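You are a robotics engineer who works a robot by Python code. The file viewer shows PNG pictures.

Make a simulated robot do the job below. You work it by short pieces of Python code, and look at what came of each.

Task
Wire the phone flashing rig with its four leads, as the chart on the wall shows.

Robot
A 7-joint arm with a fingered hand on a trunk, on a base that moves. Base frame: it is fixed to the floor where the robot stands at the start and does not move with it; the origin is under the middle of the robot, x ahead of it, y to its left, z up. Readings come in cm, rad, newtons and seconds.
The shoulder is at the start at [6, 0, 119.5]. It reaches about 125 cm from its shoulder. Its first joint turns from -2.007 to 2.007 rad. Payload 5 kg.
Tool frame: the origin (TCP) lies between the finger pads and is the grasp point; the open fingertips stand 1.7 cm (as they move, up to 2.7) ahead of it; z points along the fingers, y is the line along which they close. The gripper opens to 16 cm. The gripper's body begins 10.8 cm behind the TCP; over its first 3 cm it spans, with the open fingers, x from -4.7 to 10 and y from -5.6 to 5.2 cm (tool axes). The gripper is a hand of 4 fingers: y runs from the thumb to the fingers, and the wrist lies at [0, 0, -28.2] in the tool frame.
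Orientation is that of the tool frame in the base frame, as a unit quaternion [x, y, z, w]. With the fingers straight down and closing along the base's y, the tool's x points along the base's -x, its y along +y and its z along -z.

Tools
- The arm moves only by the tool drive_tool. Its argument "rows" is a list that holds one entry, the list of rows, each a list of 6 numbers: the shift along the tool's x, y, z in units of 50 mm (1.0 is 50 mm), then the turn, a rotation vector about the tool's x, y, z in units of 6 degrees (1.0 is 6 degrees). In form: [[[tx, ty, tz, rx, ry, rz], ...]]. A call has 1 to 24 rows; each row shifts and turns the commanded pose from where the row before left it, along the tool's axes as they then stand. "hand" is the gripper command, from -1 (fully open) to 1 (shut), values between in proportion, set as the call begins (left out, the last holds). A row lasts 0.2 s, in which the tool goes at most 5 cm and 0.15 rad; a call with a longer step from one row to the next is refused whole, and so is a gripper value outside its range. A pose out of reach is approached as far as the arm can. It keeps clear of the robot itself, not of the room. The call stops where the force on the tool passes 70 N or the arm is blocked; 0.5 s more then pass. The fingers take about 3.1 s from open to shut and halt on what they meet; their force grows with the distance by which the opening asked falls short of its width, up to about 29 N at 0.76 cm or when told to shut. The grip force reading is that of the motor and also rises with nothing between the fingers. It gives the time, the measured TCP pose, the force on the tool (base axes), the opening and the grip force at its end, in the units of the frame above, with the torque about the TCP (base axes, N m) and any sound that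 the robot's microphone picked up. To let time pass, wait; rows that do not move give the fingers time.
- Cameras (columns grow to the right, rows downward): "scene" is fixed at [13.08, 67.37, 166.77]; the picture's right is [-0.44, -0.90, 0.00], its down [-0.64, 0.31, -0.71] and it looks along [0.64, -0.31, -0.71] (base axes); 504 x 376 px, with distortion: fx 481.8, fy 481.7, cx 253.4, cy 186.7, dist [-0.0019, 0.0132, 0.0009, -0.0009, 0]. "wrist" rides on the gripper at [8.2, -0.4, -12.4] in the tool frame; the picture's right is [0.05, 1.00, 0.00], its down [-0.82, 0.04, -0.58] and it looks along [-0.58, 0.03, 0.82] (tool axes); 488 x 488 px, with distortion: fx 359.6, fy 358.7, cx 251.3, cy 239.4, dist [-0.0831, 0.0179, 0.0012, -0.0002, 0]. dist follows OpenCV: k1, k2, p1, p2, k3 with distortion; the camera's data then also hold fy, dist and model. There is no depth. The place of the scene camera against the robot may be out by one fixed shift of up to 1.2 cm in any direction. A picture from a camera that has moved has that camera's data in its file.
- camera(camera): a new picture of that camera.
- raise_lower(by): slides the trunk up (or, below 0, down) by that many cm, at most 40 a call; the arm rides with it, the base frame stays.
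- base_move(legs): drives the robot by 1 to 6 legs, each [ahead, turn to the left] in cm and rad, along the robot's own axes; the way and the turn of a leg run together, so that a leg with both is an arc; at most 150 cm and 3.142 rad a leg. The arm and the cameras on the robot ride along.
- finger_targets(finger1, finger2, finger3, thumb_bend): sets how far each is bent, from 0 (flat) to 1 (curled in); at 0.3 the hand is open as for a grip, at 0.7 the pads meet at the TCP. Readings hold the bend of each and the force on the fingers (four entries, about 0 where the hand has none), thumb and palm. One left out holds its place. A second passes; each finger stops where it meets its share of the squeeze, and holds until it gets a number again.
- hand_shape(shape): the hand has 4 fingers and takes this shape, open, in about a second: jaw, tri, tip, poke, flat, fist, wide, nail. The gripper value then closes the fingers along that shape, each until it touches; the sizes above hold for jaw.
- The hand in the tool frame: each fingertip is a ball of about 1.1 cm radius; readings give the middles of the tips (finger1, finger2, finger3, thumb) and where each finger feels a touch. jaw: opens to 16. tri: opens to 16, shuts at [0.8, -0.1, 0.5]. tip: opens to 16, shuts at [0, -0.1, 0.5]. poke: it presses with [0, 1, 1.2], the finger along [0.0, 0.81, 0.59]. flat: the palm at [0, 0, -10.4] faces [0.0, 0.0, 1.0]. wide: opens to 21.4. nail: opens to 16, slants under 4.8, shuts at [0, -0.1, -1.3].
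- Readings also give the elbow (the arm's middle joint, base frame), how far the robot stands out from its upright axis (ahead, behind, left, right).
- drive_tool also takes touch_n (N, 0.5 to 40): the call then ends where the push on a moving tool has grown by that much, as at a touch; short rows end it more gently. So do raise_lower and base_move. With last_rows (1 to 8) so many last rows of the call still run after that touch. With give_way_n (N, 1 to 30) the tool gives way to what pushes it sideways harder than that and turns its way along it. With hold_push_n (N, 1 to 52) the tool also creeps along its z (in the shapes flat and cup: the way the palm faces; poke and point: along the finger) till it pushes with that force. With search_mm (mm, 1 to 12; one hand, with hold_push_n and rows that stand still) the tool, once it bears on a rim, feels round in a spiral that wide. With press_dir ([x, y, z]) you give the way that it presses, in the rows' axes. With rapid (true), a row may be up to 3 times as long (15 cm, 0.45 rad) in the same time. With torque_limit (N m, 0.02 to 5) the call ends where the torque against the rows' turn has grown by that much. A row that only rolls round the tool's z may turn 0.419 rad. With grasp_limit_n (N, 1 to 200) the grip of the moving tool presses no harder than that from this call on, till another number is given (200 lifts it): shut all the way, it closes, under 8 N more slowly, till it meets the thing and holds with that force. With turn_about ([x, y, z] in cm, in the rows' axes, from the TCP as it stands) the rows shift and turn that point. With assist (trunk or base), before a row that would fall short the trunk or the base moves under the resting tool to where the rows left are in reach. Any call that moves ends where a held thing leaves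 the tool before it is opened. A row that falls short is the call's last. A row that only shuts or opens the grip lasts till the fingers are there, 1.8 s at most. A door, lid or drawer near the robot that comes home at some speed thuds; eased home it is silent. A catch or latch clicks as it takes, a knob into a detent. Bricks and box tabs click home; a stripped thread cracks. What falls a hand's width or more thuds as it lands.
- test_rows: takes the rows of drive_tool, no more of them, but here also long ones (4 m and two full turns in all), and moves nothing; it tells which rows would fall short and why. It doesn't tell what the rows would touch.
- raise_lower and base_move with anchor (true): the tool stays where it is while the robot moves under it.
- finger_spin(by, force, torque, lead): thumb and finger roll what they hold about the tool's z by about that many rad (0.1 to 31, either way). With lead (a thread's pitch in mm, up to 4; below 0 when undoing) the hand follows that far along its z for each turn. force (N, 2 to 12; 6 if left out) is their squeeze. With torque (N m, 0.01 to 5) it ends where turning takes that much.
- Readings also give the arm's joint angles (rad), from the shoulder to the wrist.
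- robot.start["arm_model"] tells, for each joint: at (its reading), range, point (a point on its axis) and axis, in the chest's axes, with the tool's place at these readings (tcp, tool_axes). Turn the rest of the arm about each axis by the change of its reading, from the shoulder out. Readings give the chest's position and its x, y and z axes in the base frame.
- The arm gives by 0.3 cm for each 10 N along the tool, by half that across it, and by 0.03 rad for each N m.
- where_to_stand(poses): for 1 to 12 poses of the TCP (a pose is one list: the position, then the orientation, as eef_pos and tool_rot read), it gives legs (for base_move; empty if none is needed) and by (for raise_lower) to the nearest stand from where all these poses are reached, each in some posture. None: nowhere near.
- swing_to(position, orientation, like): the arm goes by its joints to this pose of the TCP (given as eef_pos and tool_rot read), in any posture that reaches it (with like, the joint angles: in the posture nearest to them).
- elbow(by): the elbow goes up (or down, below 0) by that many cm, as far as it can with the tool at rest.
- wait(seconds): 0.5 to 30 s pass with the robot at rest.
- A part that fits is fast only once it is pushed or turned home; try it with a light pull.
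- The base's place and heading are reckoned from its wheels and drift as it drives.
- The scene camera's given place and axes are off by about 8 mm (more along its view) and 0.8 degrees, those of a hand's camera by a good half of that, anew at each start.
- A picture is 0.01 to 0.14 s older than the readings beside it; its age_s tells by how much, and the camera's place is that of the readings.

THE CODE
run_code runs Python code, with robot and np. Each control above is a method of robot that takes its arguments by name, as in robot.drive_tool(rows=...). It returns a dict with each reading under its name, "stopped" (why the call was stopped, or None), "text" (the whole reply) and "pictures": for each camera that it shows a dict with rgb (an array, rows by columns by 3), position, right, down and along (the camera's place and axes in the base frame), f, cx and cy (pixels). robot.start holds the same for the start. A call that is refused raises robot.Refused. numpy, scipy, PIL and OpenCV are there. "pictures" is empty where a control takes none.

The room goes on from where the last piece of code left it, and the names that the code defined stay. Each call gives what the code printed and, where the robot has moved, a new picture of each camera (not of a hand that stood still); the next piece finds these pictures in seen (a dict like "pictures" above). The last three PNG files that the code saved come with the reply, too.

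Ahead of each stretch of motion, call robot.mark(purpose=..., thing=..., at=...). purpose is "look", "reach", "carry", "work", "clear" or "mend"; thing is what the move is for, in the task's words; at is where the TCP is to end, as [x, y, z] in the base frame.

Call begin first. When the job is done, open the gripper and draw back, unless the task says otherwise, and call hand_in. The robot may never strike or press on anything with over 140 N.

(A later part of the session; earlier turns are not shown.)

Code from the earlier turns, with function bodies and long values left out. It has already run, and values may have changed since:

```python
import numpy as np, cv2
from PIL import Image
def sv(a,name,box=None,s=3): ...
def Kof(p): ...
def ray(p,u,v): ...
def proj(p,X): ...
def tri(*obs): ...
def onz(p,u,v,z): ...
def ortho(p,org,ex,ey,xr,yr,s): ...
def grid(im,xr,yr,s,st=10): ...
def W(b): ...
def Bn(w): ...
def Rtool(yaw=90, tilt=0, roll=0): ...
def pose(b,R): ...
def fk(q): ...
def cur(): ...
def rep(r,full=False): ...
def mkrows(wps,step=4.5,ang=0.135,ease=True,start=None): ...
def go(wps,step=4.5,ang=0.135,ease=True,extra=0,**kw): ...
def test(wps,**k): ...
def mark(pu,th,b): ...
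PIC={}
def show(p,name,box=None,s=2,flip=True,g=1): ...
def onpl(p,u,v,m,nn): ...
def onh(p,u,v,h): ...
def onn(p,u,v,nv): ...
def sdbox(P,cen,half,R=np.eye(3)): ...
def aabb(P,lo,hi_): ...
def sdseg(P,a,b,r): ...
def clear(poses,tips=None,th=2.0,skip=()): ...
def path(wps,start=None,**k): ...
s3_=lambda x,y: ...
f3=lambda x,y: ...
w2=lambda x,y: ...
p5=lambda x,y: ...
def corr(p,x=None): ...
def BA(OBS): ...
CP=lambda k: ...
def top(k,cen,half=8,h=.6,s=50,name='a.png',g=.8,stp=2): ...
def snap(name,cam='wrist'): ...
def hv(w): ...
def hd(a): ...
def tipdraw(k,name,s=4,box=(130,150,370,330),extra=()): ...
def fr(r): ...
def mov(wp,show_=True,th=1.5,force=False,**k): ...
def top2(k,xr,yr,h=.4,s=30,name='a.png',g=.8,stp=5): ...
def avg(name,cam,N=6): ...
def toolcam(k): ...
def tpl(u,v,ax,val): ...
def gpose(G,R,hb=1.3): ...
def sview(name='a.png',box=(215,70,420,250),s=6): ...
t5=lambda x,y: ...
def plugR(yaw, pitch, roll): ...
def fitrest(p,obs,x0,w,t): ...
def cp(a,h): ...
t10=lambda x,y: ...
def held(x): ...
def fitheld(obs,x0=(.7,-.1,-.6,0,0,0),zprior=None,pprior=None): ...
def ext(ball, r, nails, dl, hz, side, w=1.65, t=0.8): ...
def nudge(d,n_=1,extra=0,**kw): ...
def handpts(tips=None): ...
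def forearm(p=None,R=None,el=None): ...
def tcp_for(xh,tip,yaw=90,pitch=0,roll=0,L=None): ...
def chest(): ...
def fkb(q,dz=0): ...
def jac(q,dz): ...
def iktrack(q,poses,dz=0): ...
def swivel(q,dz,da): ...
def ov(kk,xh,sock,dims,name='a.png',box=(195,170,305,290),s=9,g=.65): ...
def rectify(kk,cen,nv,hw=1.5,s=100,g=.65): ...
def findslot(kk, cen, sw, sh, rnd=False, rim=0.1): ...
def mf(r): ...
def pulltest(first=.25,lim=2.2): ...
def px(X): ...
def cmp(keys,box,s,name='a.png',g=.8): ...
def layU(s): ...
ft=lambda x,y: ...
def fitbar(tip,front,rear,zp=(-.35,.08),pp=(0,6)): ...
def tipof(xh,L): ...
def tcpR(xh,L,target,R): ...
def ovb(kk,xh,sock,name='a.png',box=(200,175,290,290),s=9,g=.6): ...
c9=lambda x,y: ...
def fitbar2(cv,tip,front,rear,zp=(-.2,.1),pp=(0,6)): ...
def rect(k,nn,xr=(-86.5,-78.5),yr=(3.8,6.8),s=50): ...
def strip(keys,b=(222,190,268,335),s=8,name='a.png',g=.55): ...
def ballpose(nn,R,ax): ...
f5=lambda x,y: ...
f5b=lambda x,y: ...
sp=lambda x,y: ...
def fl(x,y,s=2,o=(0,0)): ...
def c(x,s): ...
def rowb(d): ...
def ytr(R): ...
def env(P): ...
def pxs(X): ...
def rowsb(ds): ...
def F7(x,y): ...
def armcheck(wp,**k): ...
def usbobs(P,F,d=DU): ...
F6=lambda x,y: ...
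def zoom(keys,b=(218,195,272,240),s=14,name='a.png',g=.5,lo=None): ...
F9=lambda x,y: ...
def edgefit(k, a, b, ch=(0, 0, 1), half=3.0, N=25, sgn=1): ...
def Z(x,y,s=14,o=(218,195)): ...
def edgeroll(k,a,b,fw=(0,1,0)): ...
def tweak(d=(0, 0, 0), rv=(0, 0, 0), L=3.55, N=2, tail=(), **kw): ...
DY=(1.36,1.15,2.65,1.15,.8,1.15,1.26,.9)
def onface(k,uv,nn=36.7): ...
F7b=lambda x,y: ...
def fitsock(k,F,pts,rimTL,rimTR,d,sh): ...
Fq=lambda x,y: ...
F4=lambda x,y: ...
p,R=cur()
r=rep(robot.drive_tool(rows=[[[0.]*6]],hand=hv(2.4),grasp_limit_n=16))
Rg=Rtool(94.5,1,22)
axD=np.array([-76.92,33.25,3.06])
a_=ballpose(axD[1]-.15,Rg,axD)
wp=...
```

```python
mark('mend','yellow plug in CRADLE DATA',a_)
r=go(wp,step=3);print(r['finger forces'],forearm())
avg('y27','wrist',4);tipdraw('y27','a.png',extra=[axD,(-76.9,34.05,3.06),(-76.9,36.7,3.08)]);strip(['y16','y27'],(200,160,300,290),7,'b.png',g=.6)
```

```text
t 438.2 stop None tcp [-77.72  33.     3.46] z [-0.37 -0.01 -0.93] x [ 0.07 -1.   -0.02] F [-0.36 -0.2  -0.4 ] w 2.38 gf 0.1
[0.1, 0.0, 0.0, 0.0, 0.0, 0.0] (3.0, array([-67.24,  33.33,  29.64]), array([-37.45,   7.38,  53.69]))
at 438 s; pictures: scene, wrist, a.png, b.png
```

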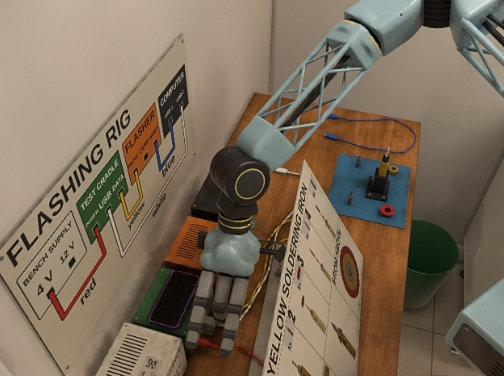

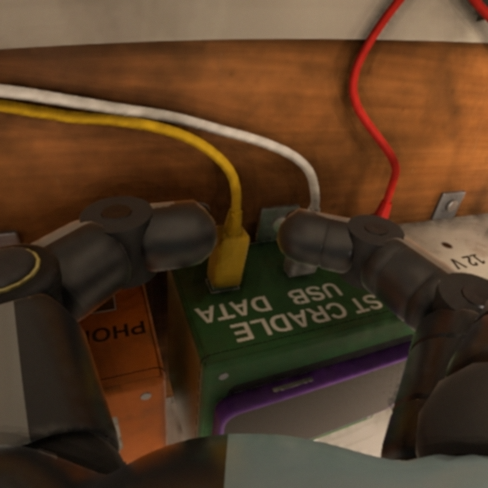

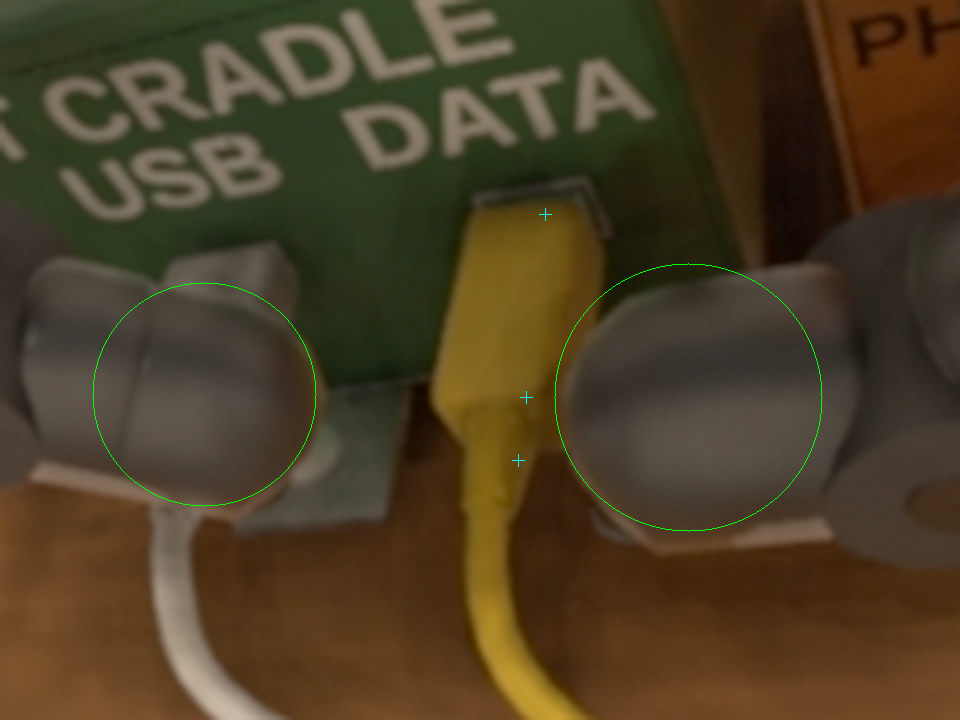

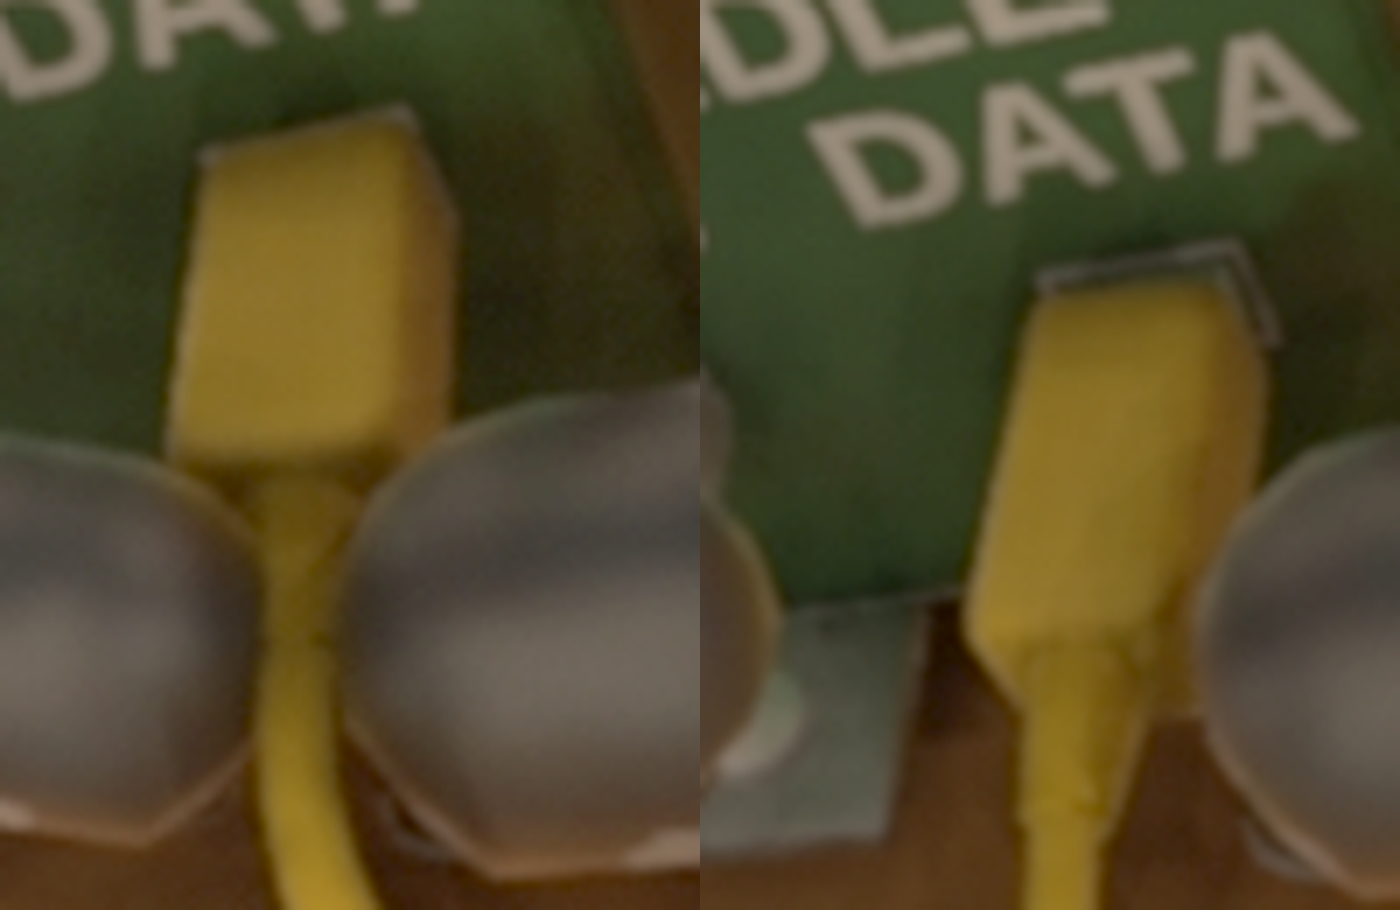

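```python
Fq=lambda x,y: fl(x-700,y,7,(200,160))
S_,o_,Rp_=fitsock('y27',Fq,dict(fTL=(1035,296),fTR=(1222,276),rTL=(963,640),rBR=(1200,718)),(1033,268),(1240,238),DY,.9)
ax=o_-Rp_[:,0]*.75;p,R=cur();a_=ballpose(ax[1],R,ax);print(ax,a_,a_-p)
r=go([(a_,R)],step=.6,ease=False,touch_n=2.5)
avg('y28','wrist',3);tipdraw('y28','a.png',extra=[o_,ax,S_])
```

```text
slot [-76.93  36.7    3.04] yaw,pitch,gap [82.22  6.29  0.18 -0.01 -0.01] rear [-77.32  33.91   2.72] rms 0.9685537465742101
[-77.42  33.17   2.64] [-78.02  33.15   1.53] [-0.3   0.15 -1.93]
t 439.5 stop None tcp [-77.94  33.08   1.66] z [-0.37 -0.01 -0.93] x [ 0.07 -1.   -0.02] F [-0.13  0.43  0.1 ] w 2.38 gf 0.0
at 439 s; pictures: scene, wrist, a.png
```

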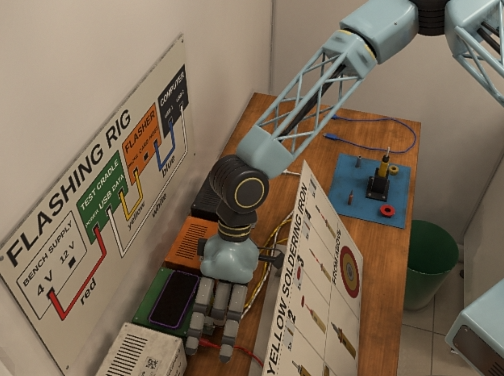

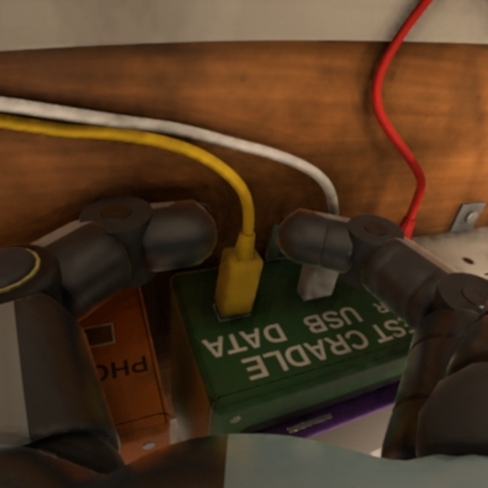

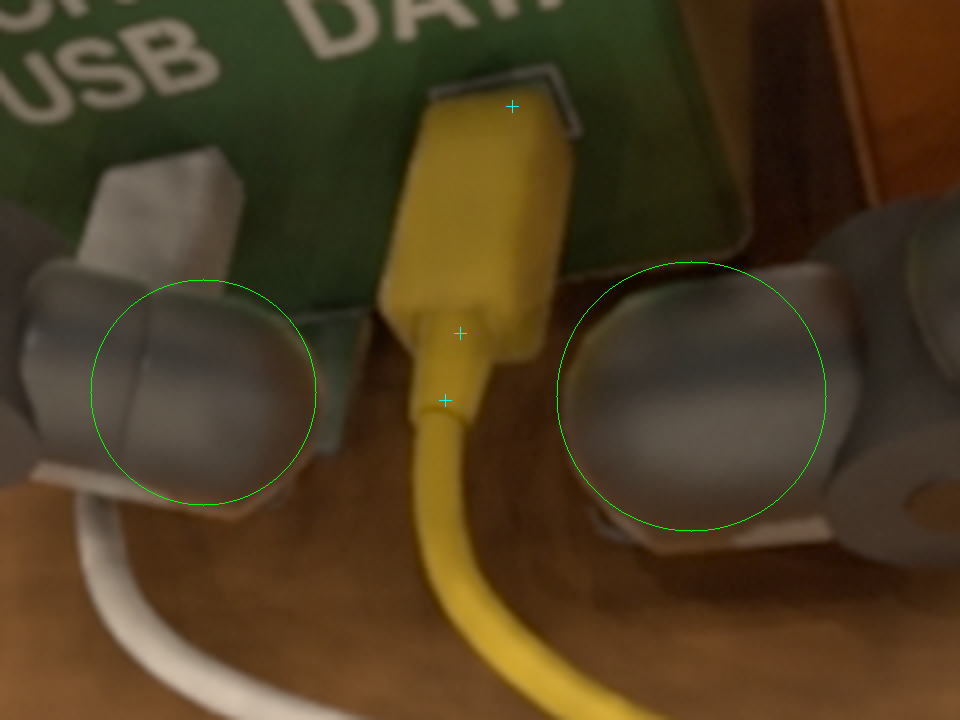

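```python
r=rep(robot.drive_tool(rows=[rowsb([(0,.12,0),(0,0,0),(0,0,0),(0,0,0)])],hand=1,grasp_limit_n=11));print(r['touch'],r['finger forces'],r['bend'])
snap('y29')
r=tweak((.42,.05,.3),(0,0,1.3),L=0,N=2);print(r['touch'],r['finger forces'],r['bend'])
snap('y30');strip(['y28','y29','y30'],(200,160,290,280),5,g=.6)
```

```text
t 440.8 stop None tcp [-78.01  33.23   1.63] z [-0.37 -0.01 -0.93] x [ 0.07 -1.   -0.02] F [ 0.19 -0.5   0.8 ] w 0.71 gf 4.3
[None, [-0.51, 0.54, -1.42], None, [-0.3, -1.18, -1.46]] [0.1, 1.6, 0.0, 0.1, 1.1, 0.0] [0.01, 0.74, 0.02, 0.56]
t 441.7 stop None tcp [-77.72  33.16   1.78] z [-0.37 -0.02 -0.93] x [ 0.09 -1.   -0.02] F [-0.71 -5.56 -2.8 ] w 0.5 gf 11.1
[None, [-0.53, 0.45, -1.35], None, [-0.37, -1.03, -1.44]] [0.1, 8.0, 0.1, 0.0, 6.4, 0.0] [0.19, 0.74, 0.19, 0.57]
at 442 s; pictures: scene, wrist, a.png
```

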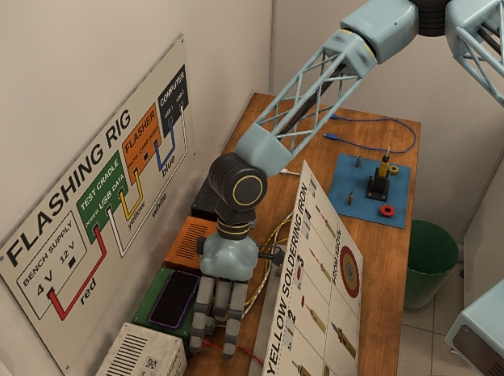

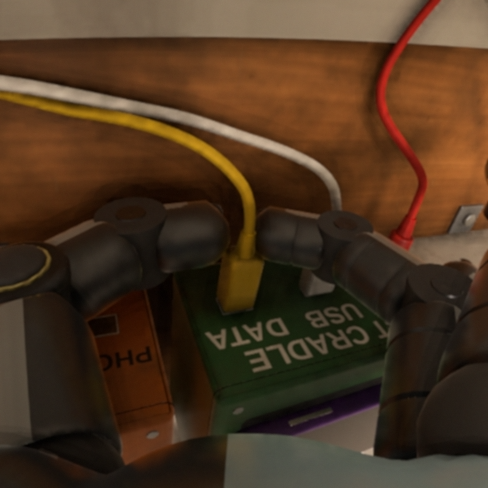

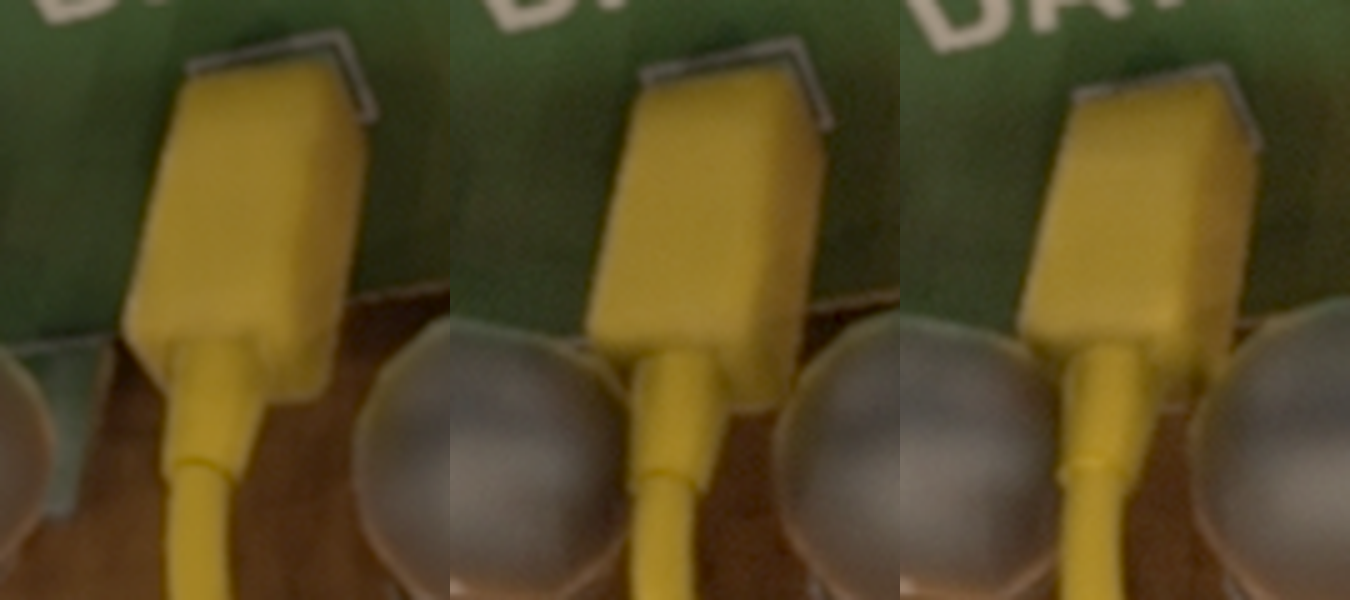

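```python
mark('work','yellow plug into CRADLE DATA',(-77.6,33.4,1.85))
r=nudge([.05,.5,0],4,touch_n=10);print(r['touch'],r['finger forces'],r['bend'])
snap('y31');strip(['y30','y31','y15'],(200,160,290,280),5,g=.6)
```

```text
t 442.8 stop None tcp [-77.66  33.52   1.81] z [-0.37 -0.02 -0.93] x [ 0.09 -1.   -0.02] F [ -0.42 -10.88  -2.1 ] w 0.49 gf 11.1
[None, [-0.58, 0.51, -1.43], [-4.21, 8.51, -2.59], [-0.3, -1.02, -1.52]] [0.0, 11.8, 1.8, 0.0, 8.8, 0.0] [0.26, 0.74, 0.26, 0.57]
at 443 s; pictures: scene, wrist, a.png
```

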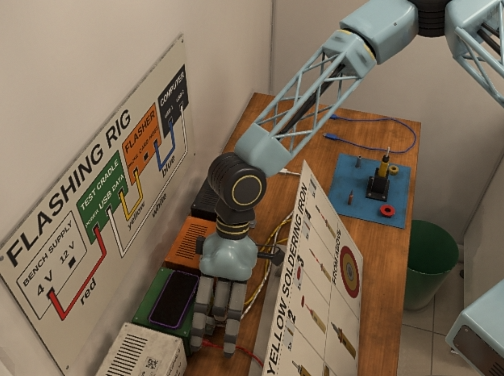

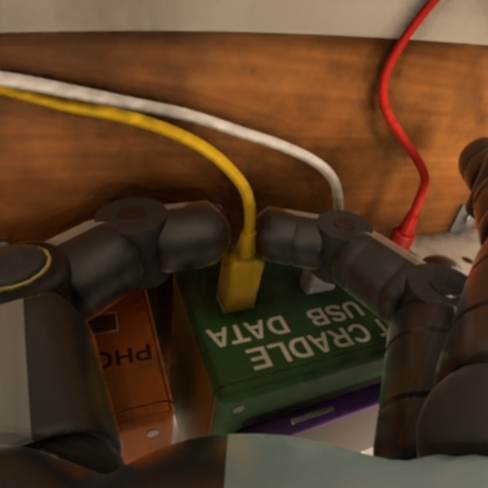

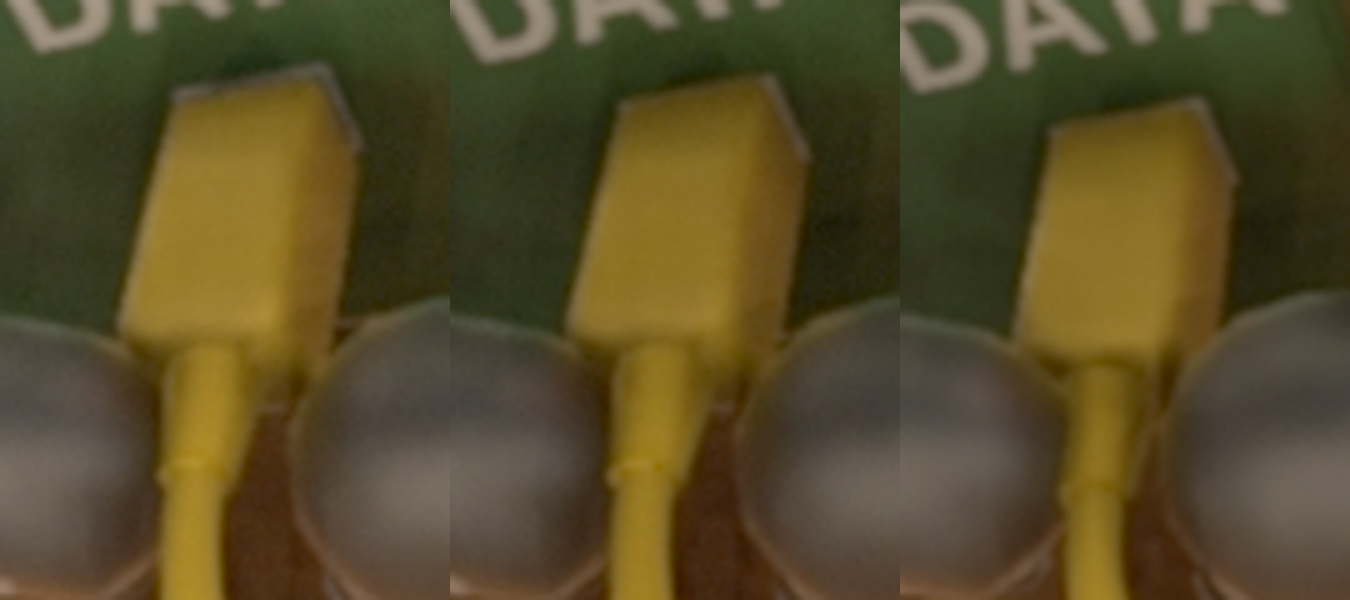

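```python
avg('y32','wrist',10);print(r['text'][-300:])
def zoom2(items,w=50,h=40,s=14,name='a.png',g=.8,lo=97):
    ims=[]
    for k,(x,y) in items:
        a=PIC[k]['rgb'][::-1,::-1][y:y+h,x:x+w].astype(float);a=(a/np.percentile(a,lo)).clip(0,1)**g*255
        ims.append(np.array(Image.fromarray(a.astype(np.uint8)).resize((w*s,h*s),Image.BICUBIC)))
    Image.fromarray(np.hstack(ims)).save(name)
zoom2([('y32',(226,165)),('y15',(222,170)),('y16',(220,166))],s=11)
```

```text
allow a turn about the tool's z of: [5.76, -2.094]
trunk travel left (down, up): [-55.2, 43.8]
robot x, y, heading: [18.37, 1.3, 0.157]
stands out: [64.1, 31.0, 51.7, 35.0]
chest position: [18.27, 1.42, 119.5]
chest axes: [[0.9883, 0.1528, 0.0003], [-0.1528, 0.9883, 0.0002], [-0.0003, -0.0002, 1.0]]
at 443 s; pictures: a.png
```

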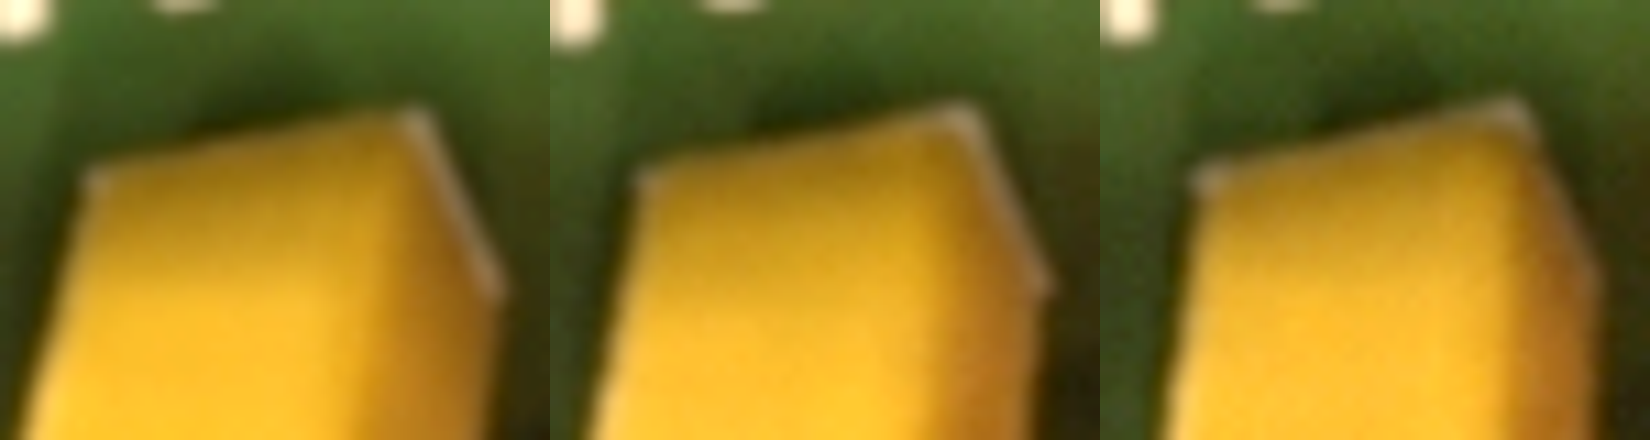

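```python
r=nudge([.17,.08,-.08],2,extra=1);print(r['finger forces'])
avg('y33','wrist',4)
mark('work','light pull on the yellow plug in DATA',(-77.5,33.0,1.75))
r=pulltest(first=.78,lim=1.6);print(r['finger forces'])
avg('y34','wrist',4);zoom2([('y33',(223,166)),('y34',(221,162)),('y16',(220,166))],s=11)
```

```text
t 443.5 stop None tcp [-77.5   33.48   1.61] z [-0.37 -0.02 -0.93] x [ 0.1  -0.99 -0.02] F [ -5.5  -12.31  -0.2 ] w 0.5 gf 11.2
[0.0, 13.2, 1.4, 0.1, 7.3, 0.0]
t 444.6 stop None tcp [-77.57  33.17   1.55] z [-0.37 -0.02 -0.93] x [ 0.1  -1.   -0.02] F [-2.32 -1.33 -1.4 ] w 0.33 gf 10.6
mean [-2.17 -0.96 -2.35]
t 445.3 stop None tcp [-77.42  33.15   1.59] z [-0.37 -0.02 -0.93] x [ 0.09 -1.   -0.01] F [-1.4  -1.57 -2.7 ] w 0.29 gf 11.3
mean [-2.42 -0.67 -2.11]
t 446.0 stop None tcp [-77.35  33.04   1.58] z [-0.37 -0.02 -0.93] x [ 0.09 -1.   -0.02] F [-1.44 -0.65 -2.8 ] w 0.19 gf 10.4
mean [-1.77 -0.1  -2.51]
t 446.8 stop None tcp [-77.33  32.85   1.74] z [-0.37 -0.02 -0.93] x [ 0.09 -1.   -0.02] F [-0.45 -0.55 -3.5 ] w 0.0 gf 10.7
mean [-0.67 -0.29 -2.41]
t 447.4 stop None tcp [-77.39  32.88   1.64] z [-0.37 -0.02 -0.93] x [ 0.09 -1.   -0.02] F [-1.93 -0.42 -2.7 ] w 0.0 gf 10.8
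mean [-1.91 -0.69 -3.46]
[0.0, 5.7, 0.0, 0.0, 6.5, 0.0]
at 447 s; pictures: scene, wrist, a.png
```

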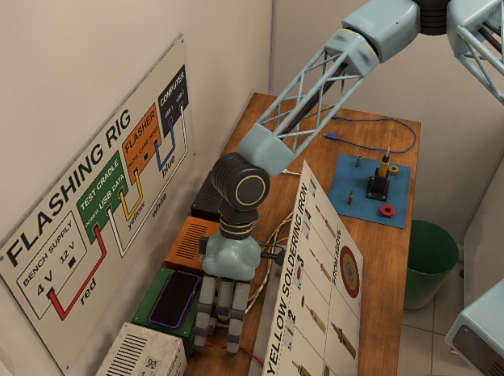

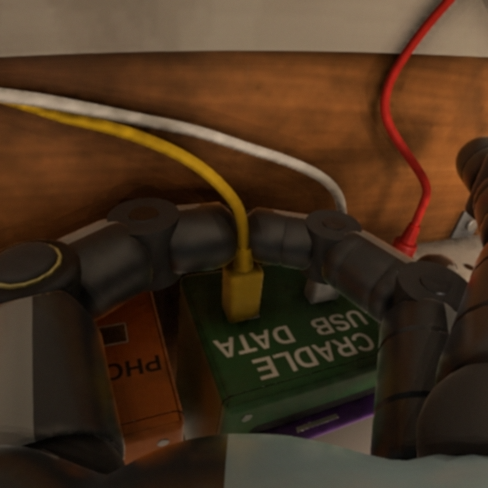

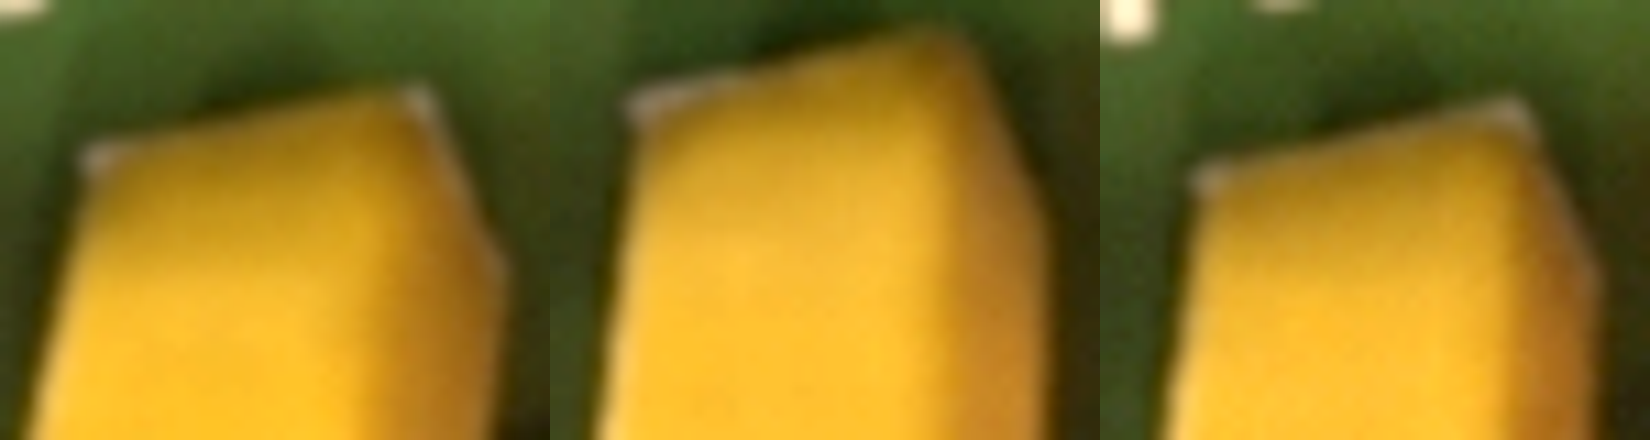

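```python
mark('clear','yellow lead',(-76.5,33,4))
r=rep(robot.drive_tool(rows=[[[0.]*6]],hand=hv(2.4)));print(r['finger forces'])
avg('y35','wrist',6);strip(['y28','y35'],(200,150,300,270),7,'b.png',g=.6);zoom2([('y35',(221,160)),('y16',(220,166))],s=12)
```

```text
t 448.6 stop None tcp [-77.35  32.79   1.71] z [-0.37 -0.02 -0.93] x [ 0.09 -1.   -0.02] F [0.51 0.33 0.4 ] w 2.43 gf 0.0
[0.0, 0.0, 0.1, 0.0, 0.1, 0.0]
at 449 s; pictures: scene, wrist, b.png, a.png
```

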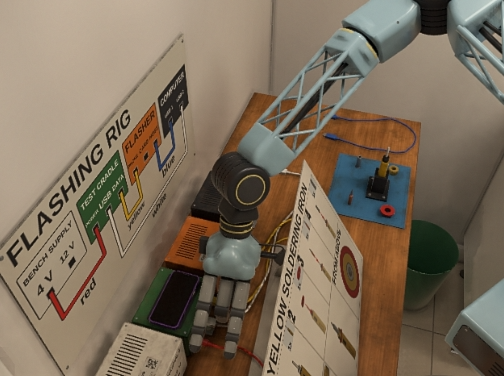

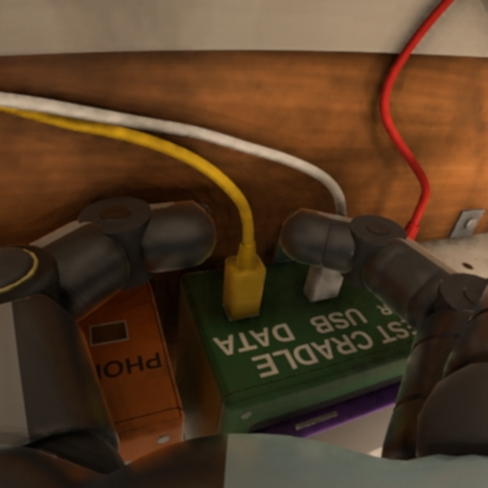

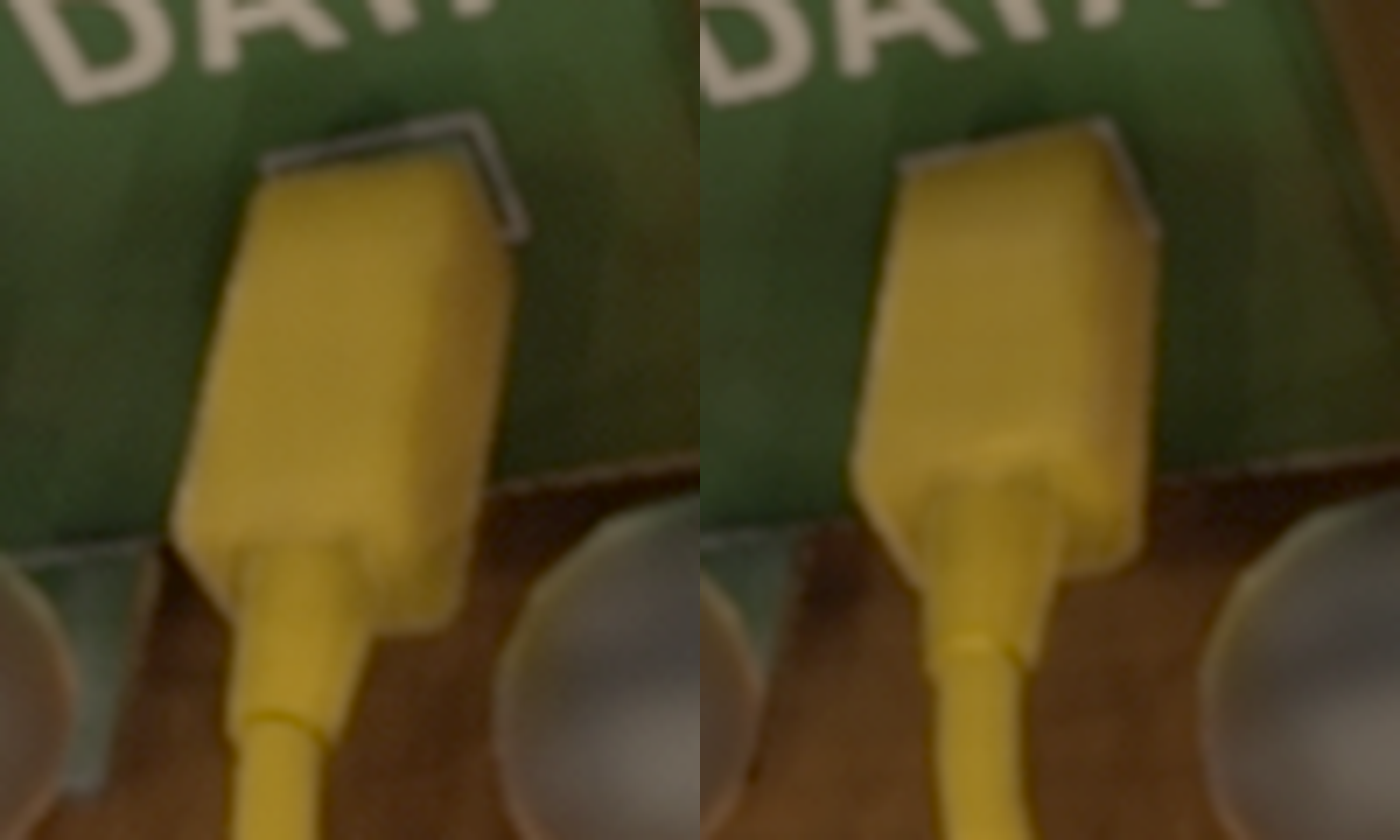

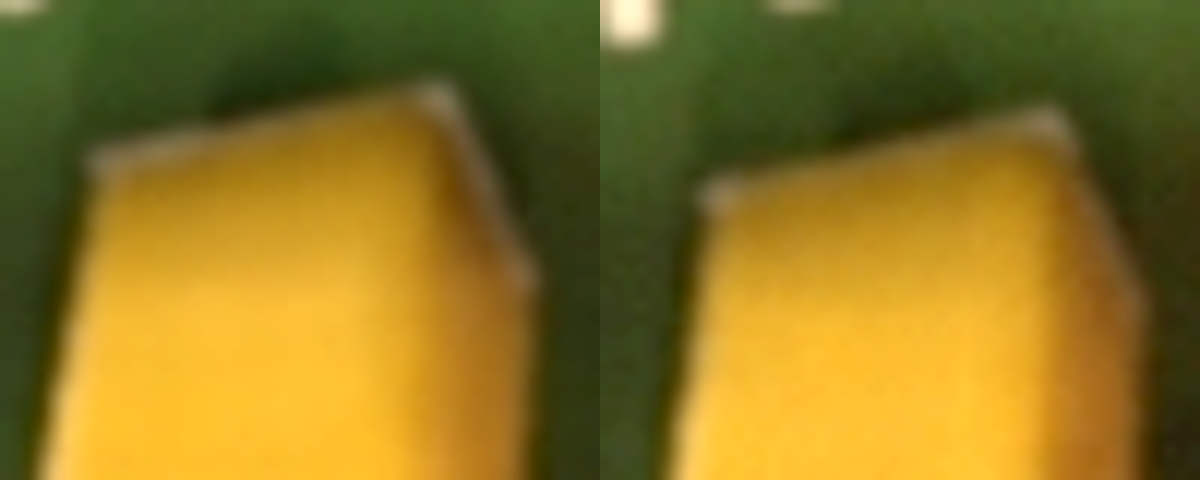

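```python
Gy=np.array([-64.3,32.6])
for yw in (110,114,118):
  for tl in (4,7):
    Rg=Rtool(yw,tl,6);T3=np.array([[3,12.45,-1.45],[0,2.55,-1.15],[-3,12.45,-1.45],[0,-2.75,-1.4]])
    print(yw,tl,clear([(gpose(Gy,Rg,1.45),Rg),(gpose(Gy,Rg,4.5),Rg)],tips=T3,th=1.2))
Rg=Rtool(110,3,6)
wp=[((-76.6,33,4.3),Rtool(95.5,-1,21)),((-70.5,33.2,4.6),Rtool(99,-4,15)),(gpose(Gy+[0,-.2],Rg,5.2),Rg)]
print(clear(path(wp,step=3),tips=T3,th=1.2),armcheck(wp))
```

```text
110 4 {'computer': (0.44, 'th', 0), 'table': (0.06, 'th', 0), 'pDATA': (0.06, 'f3', 0)}
110 7 {'board': (1.13, 'wrist', 0), 'computer': (0.64, 'th', 1), 'table': (0.06, 'th', 0), 'pDATA': (0.1, 'f3', 0)}
114 4 {'flasher': (1.01, 'th', 1), 'computer': (-0.02, 'th', 1), 'table': (0.06, 'th', 0), 'pDATA': (0.93, 'f3', 0)}
114 7 {'flasher': (1.06, 'th', 0), 'computer': (0.17, 'th', 1), 'table': (0.06, 'th', 0), 'pDATA': (0.96, 'f3', 0)}
118 4 {'flasher': (0.64, 'th', 1), 'computer': (-0.47, 'th', 1), 'table': (0.06, 'th', 0)}
118 7 {'flasher': (0.71, 'th', 0), 'computer': (-0.29, 'th', 0), 'table': (0.06, 'th', 0)}
{'supply': (0.81, 'f3', 3), 'cradle': (1.01, 'f3', 0), 'table': (0.57, 'th', 0), 'pUSB': (0.24, 'f2', 0), 'pDATA': (0.99, 'th', 1), 'flasher': (0.46, 'th', 12), 'computer': (0.35, 'th', 14)} ([1.7, 3.7, 5.4, 5.6, 4.6, 3.9], array([ 0.29,  1.14,  1.04,  1.99, -1.24,  0.84, -1.14]), array([-36.2,   3.6,  58.4]))
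at 449 s; pictures: none, as the robot has not moved
```

```python
Rg=Rtool(111,5,6)
wp=[((-76.6,33,4.3),Rtool(95.5,-1,21)),((-70.5,33.2,4.6),Rtool(99,-4,15)),((-65.6,32.5,4.0),Rtool(108,1,7)),(gpose(Gy+[0,-.1],Rg,4.4),Rg)]
print(clear(path(wp,step=3),tips=T3,th=1.2))
mark('reach','yellow lead',gpose(Gy,Rg))
r=go(wp,step=3,hand=hv(3.0));print(r['finger forces'],r['fingertips'])
avg('y36','wrist',3);show(PIC['y36'],'a.png',None,2,g=.7);top('y36',(-64.5,32.5),4,1.15,100,'b.png',stp=1)
```

```text
{'supply': (0.83, 'f3', 3), 'cradle': (1.01, 'f3', 0), 'table': (0.57, 'th', 0), 'pUSB': (0.24, 'f2', 0), 'pDATA': (0.98, 'th', 1), 'flasher': (0.47, 'th', 12), 'computer': (0.45, 'th', 16)}
t 450.4 stop None tcp [-64.59  32.51   3.27] z [-0.13  0.04 -0.99] x [ 0.36 -0.93 -0.08] F [-0.62  0.38  0.2 ] w 2.81 gf 0.0
[0.1, 0.1, 0.0, 0.1, 0.0, 0.1] [[3.0, 12.36, -1.37], [-0.01, 2.49, -1.16], [-3.06, 12.51, -1.55], [-0.04, -2.79, -1.37]]
at 450 s; pictures: scene, wrist, a.png, b.png
```

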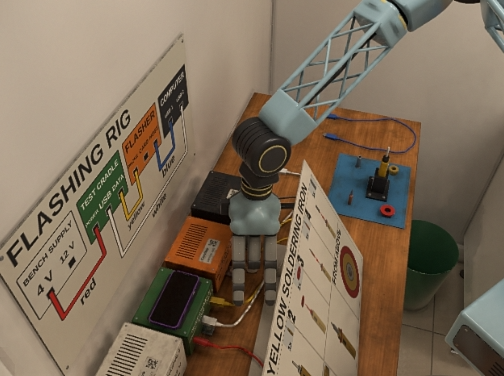

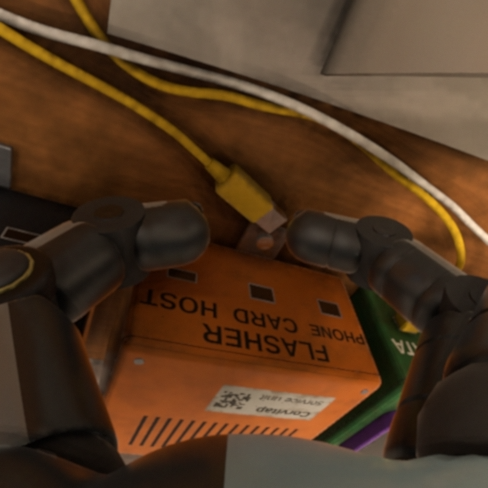

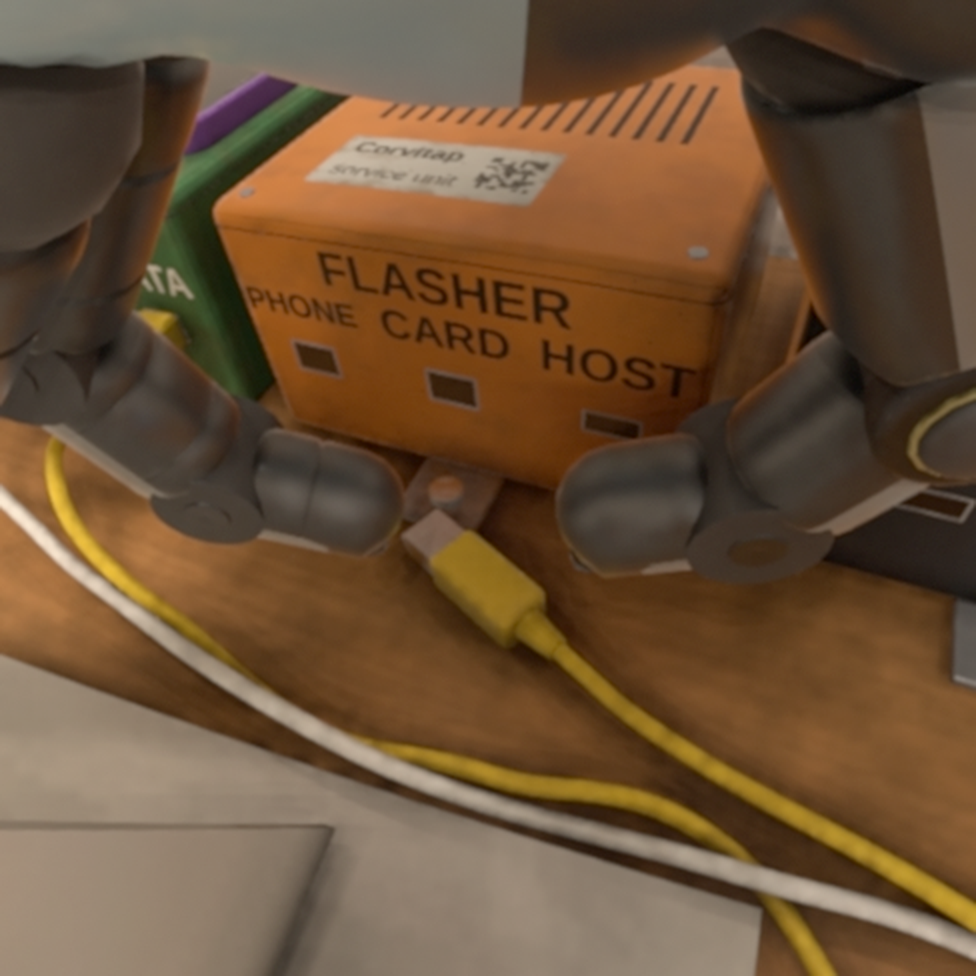

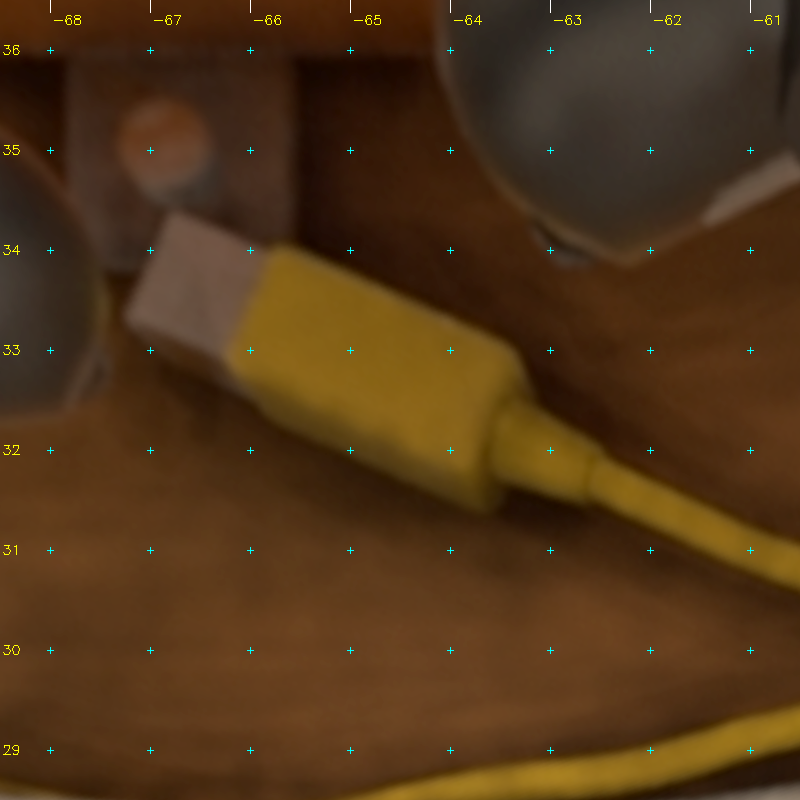

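```python
Gy=np.array([-64.6,32.75]);Rg=Rtool(113,7,4.5);T35=np.array([[3,12.45,-1.45],[0,2.8,-1.15],[-3,12.45,-1.45],[0,-3.0,-1.4]])
pt=gpose(Gy,Rg,1.4);wp=[(pt+[0,-.05,1.5],Rg),(pt+[0,0,-.3],Rg)]
cl=clear(path(wp,step=.6),tips=T35,th=1.2,skip=('table',));print(cl)
r=go(wp,step=.55,ang=.03,ease=False,touch_n=2.5,hand=hv(3.5));print(r['finger forces'],r['touch'])
avg('y37','wrist',2);show(PIC['y37'],'a.png',(0,150,400,400),3,g=.7)
```

```text
{'computer': (0.12, 'th', 20), 'flasher': (0.89, 'th', 18), 'pDATA': (0.43, 'f3', 21), 'board': (1.18, 'wrist', 21)}
t 452.5 stop stopped in row 7: the force on the tool changed by as much as was asked; the commanded pose now lies on the row's line, as far along as the tool got tcp [-64.7   32.9    0.22] z [-0.12  0.08 -0.99] x [ 0.38 -0.92 -0.12] F [-0.15 -2.05  0.9 ] w 3.48 gf 0.1
[0.0, 0.0, 0.0, 0.1, 1.9, 0.0] [None, None, None, [0.5, -3.16, -0.21]]
at 453 s; pictures: scene, wrist, a.png
```

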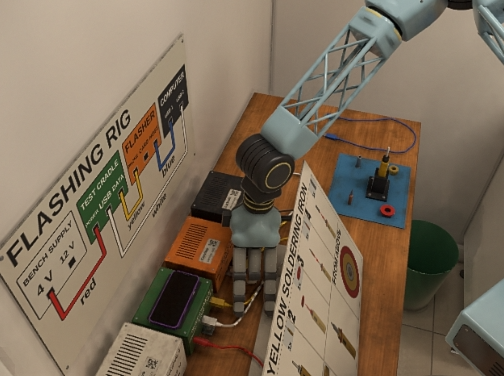

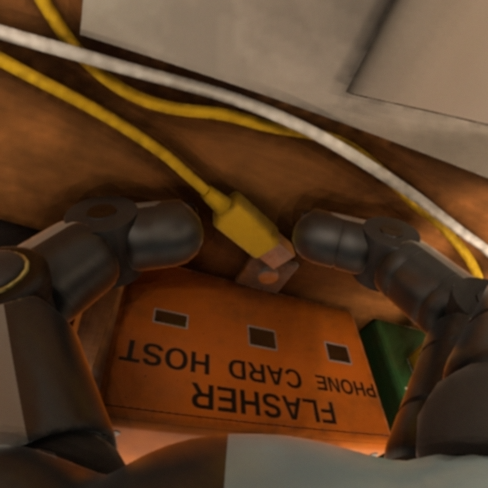

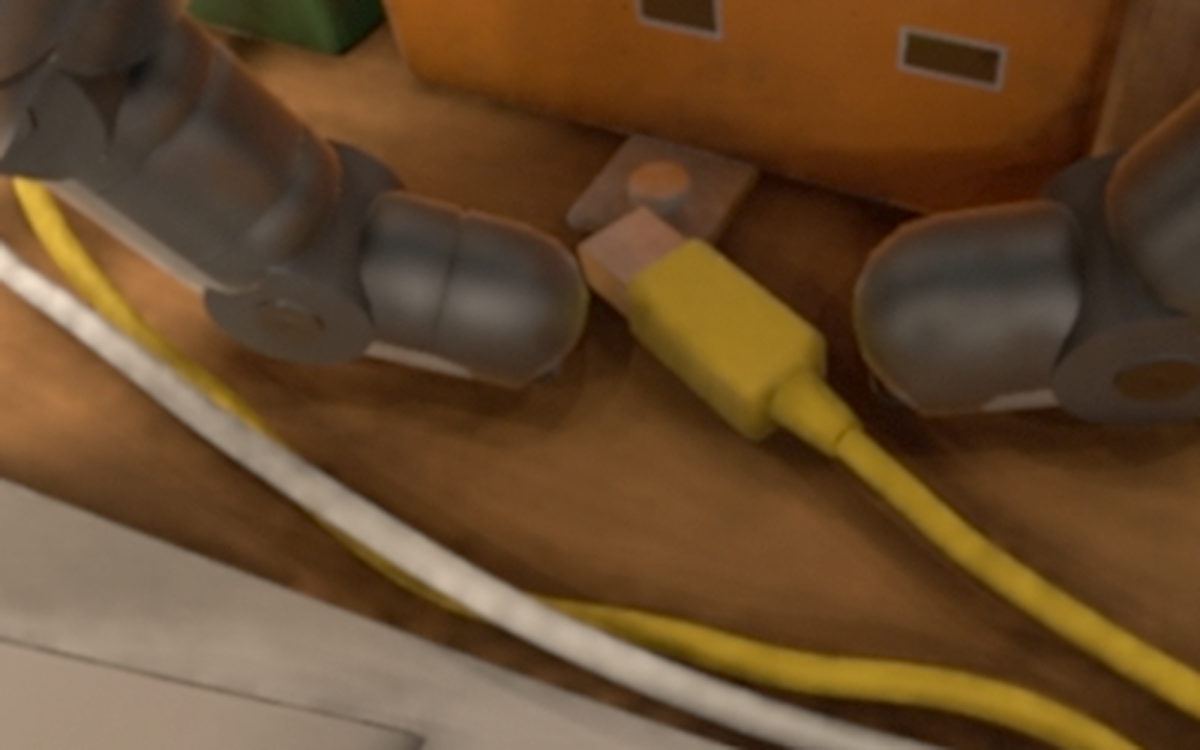

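```python
r=nudge([.11,-.28,.12],1)
r=rep(robot.drive_tool(rows=[rowsb([(-.15,-.1,0)]*4+[(0,0,0)]*4)],hand=1,grasp_limit_n=6));print(r['touch'],r['finger forces'],r['bend'])
avg('y38','wrist',2);show(PIC['y38'],'a.png',(0,150,400,400),3,g=.7)
```

```text
t 453.0 stop None tcp [-64.76  32.51   0.23] z [-0.12  0.08 -0.99] x [ 0.38 -0.92 -0.12] F [-0.82  0.74  1.7 ] w 3.51 gf 0.0
t 455.1 stop None tcp [-65.5   32.1    0.28] z [-0.12  0.08 -0.99] x [ 0.38 -0.92 -0.12] F [-0.61 -1.11  0.6 ] w 1.43 gf 3.0
[None, [-0.61, 0.91, -0.53], None, [-0.03, -1.25, -1.24]] [0.1, 3.8, 0.1, 0.0, 3.1, 0.0] [0.11, 0.72, 0.07, 0.55]
at 455 s; pictures: scene, wrist, a.png
```

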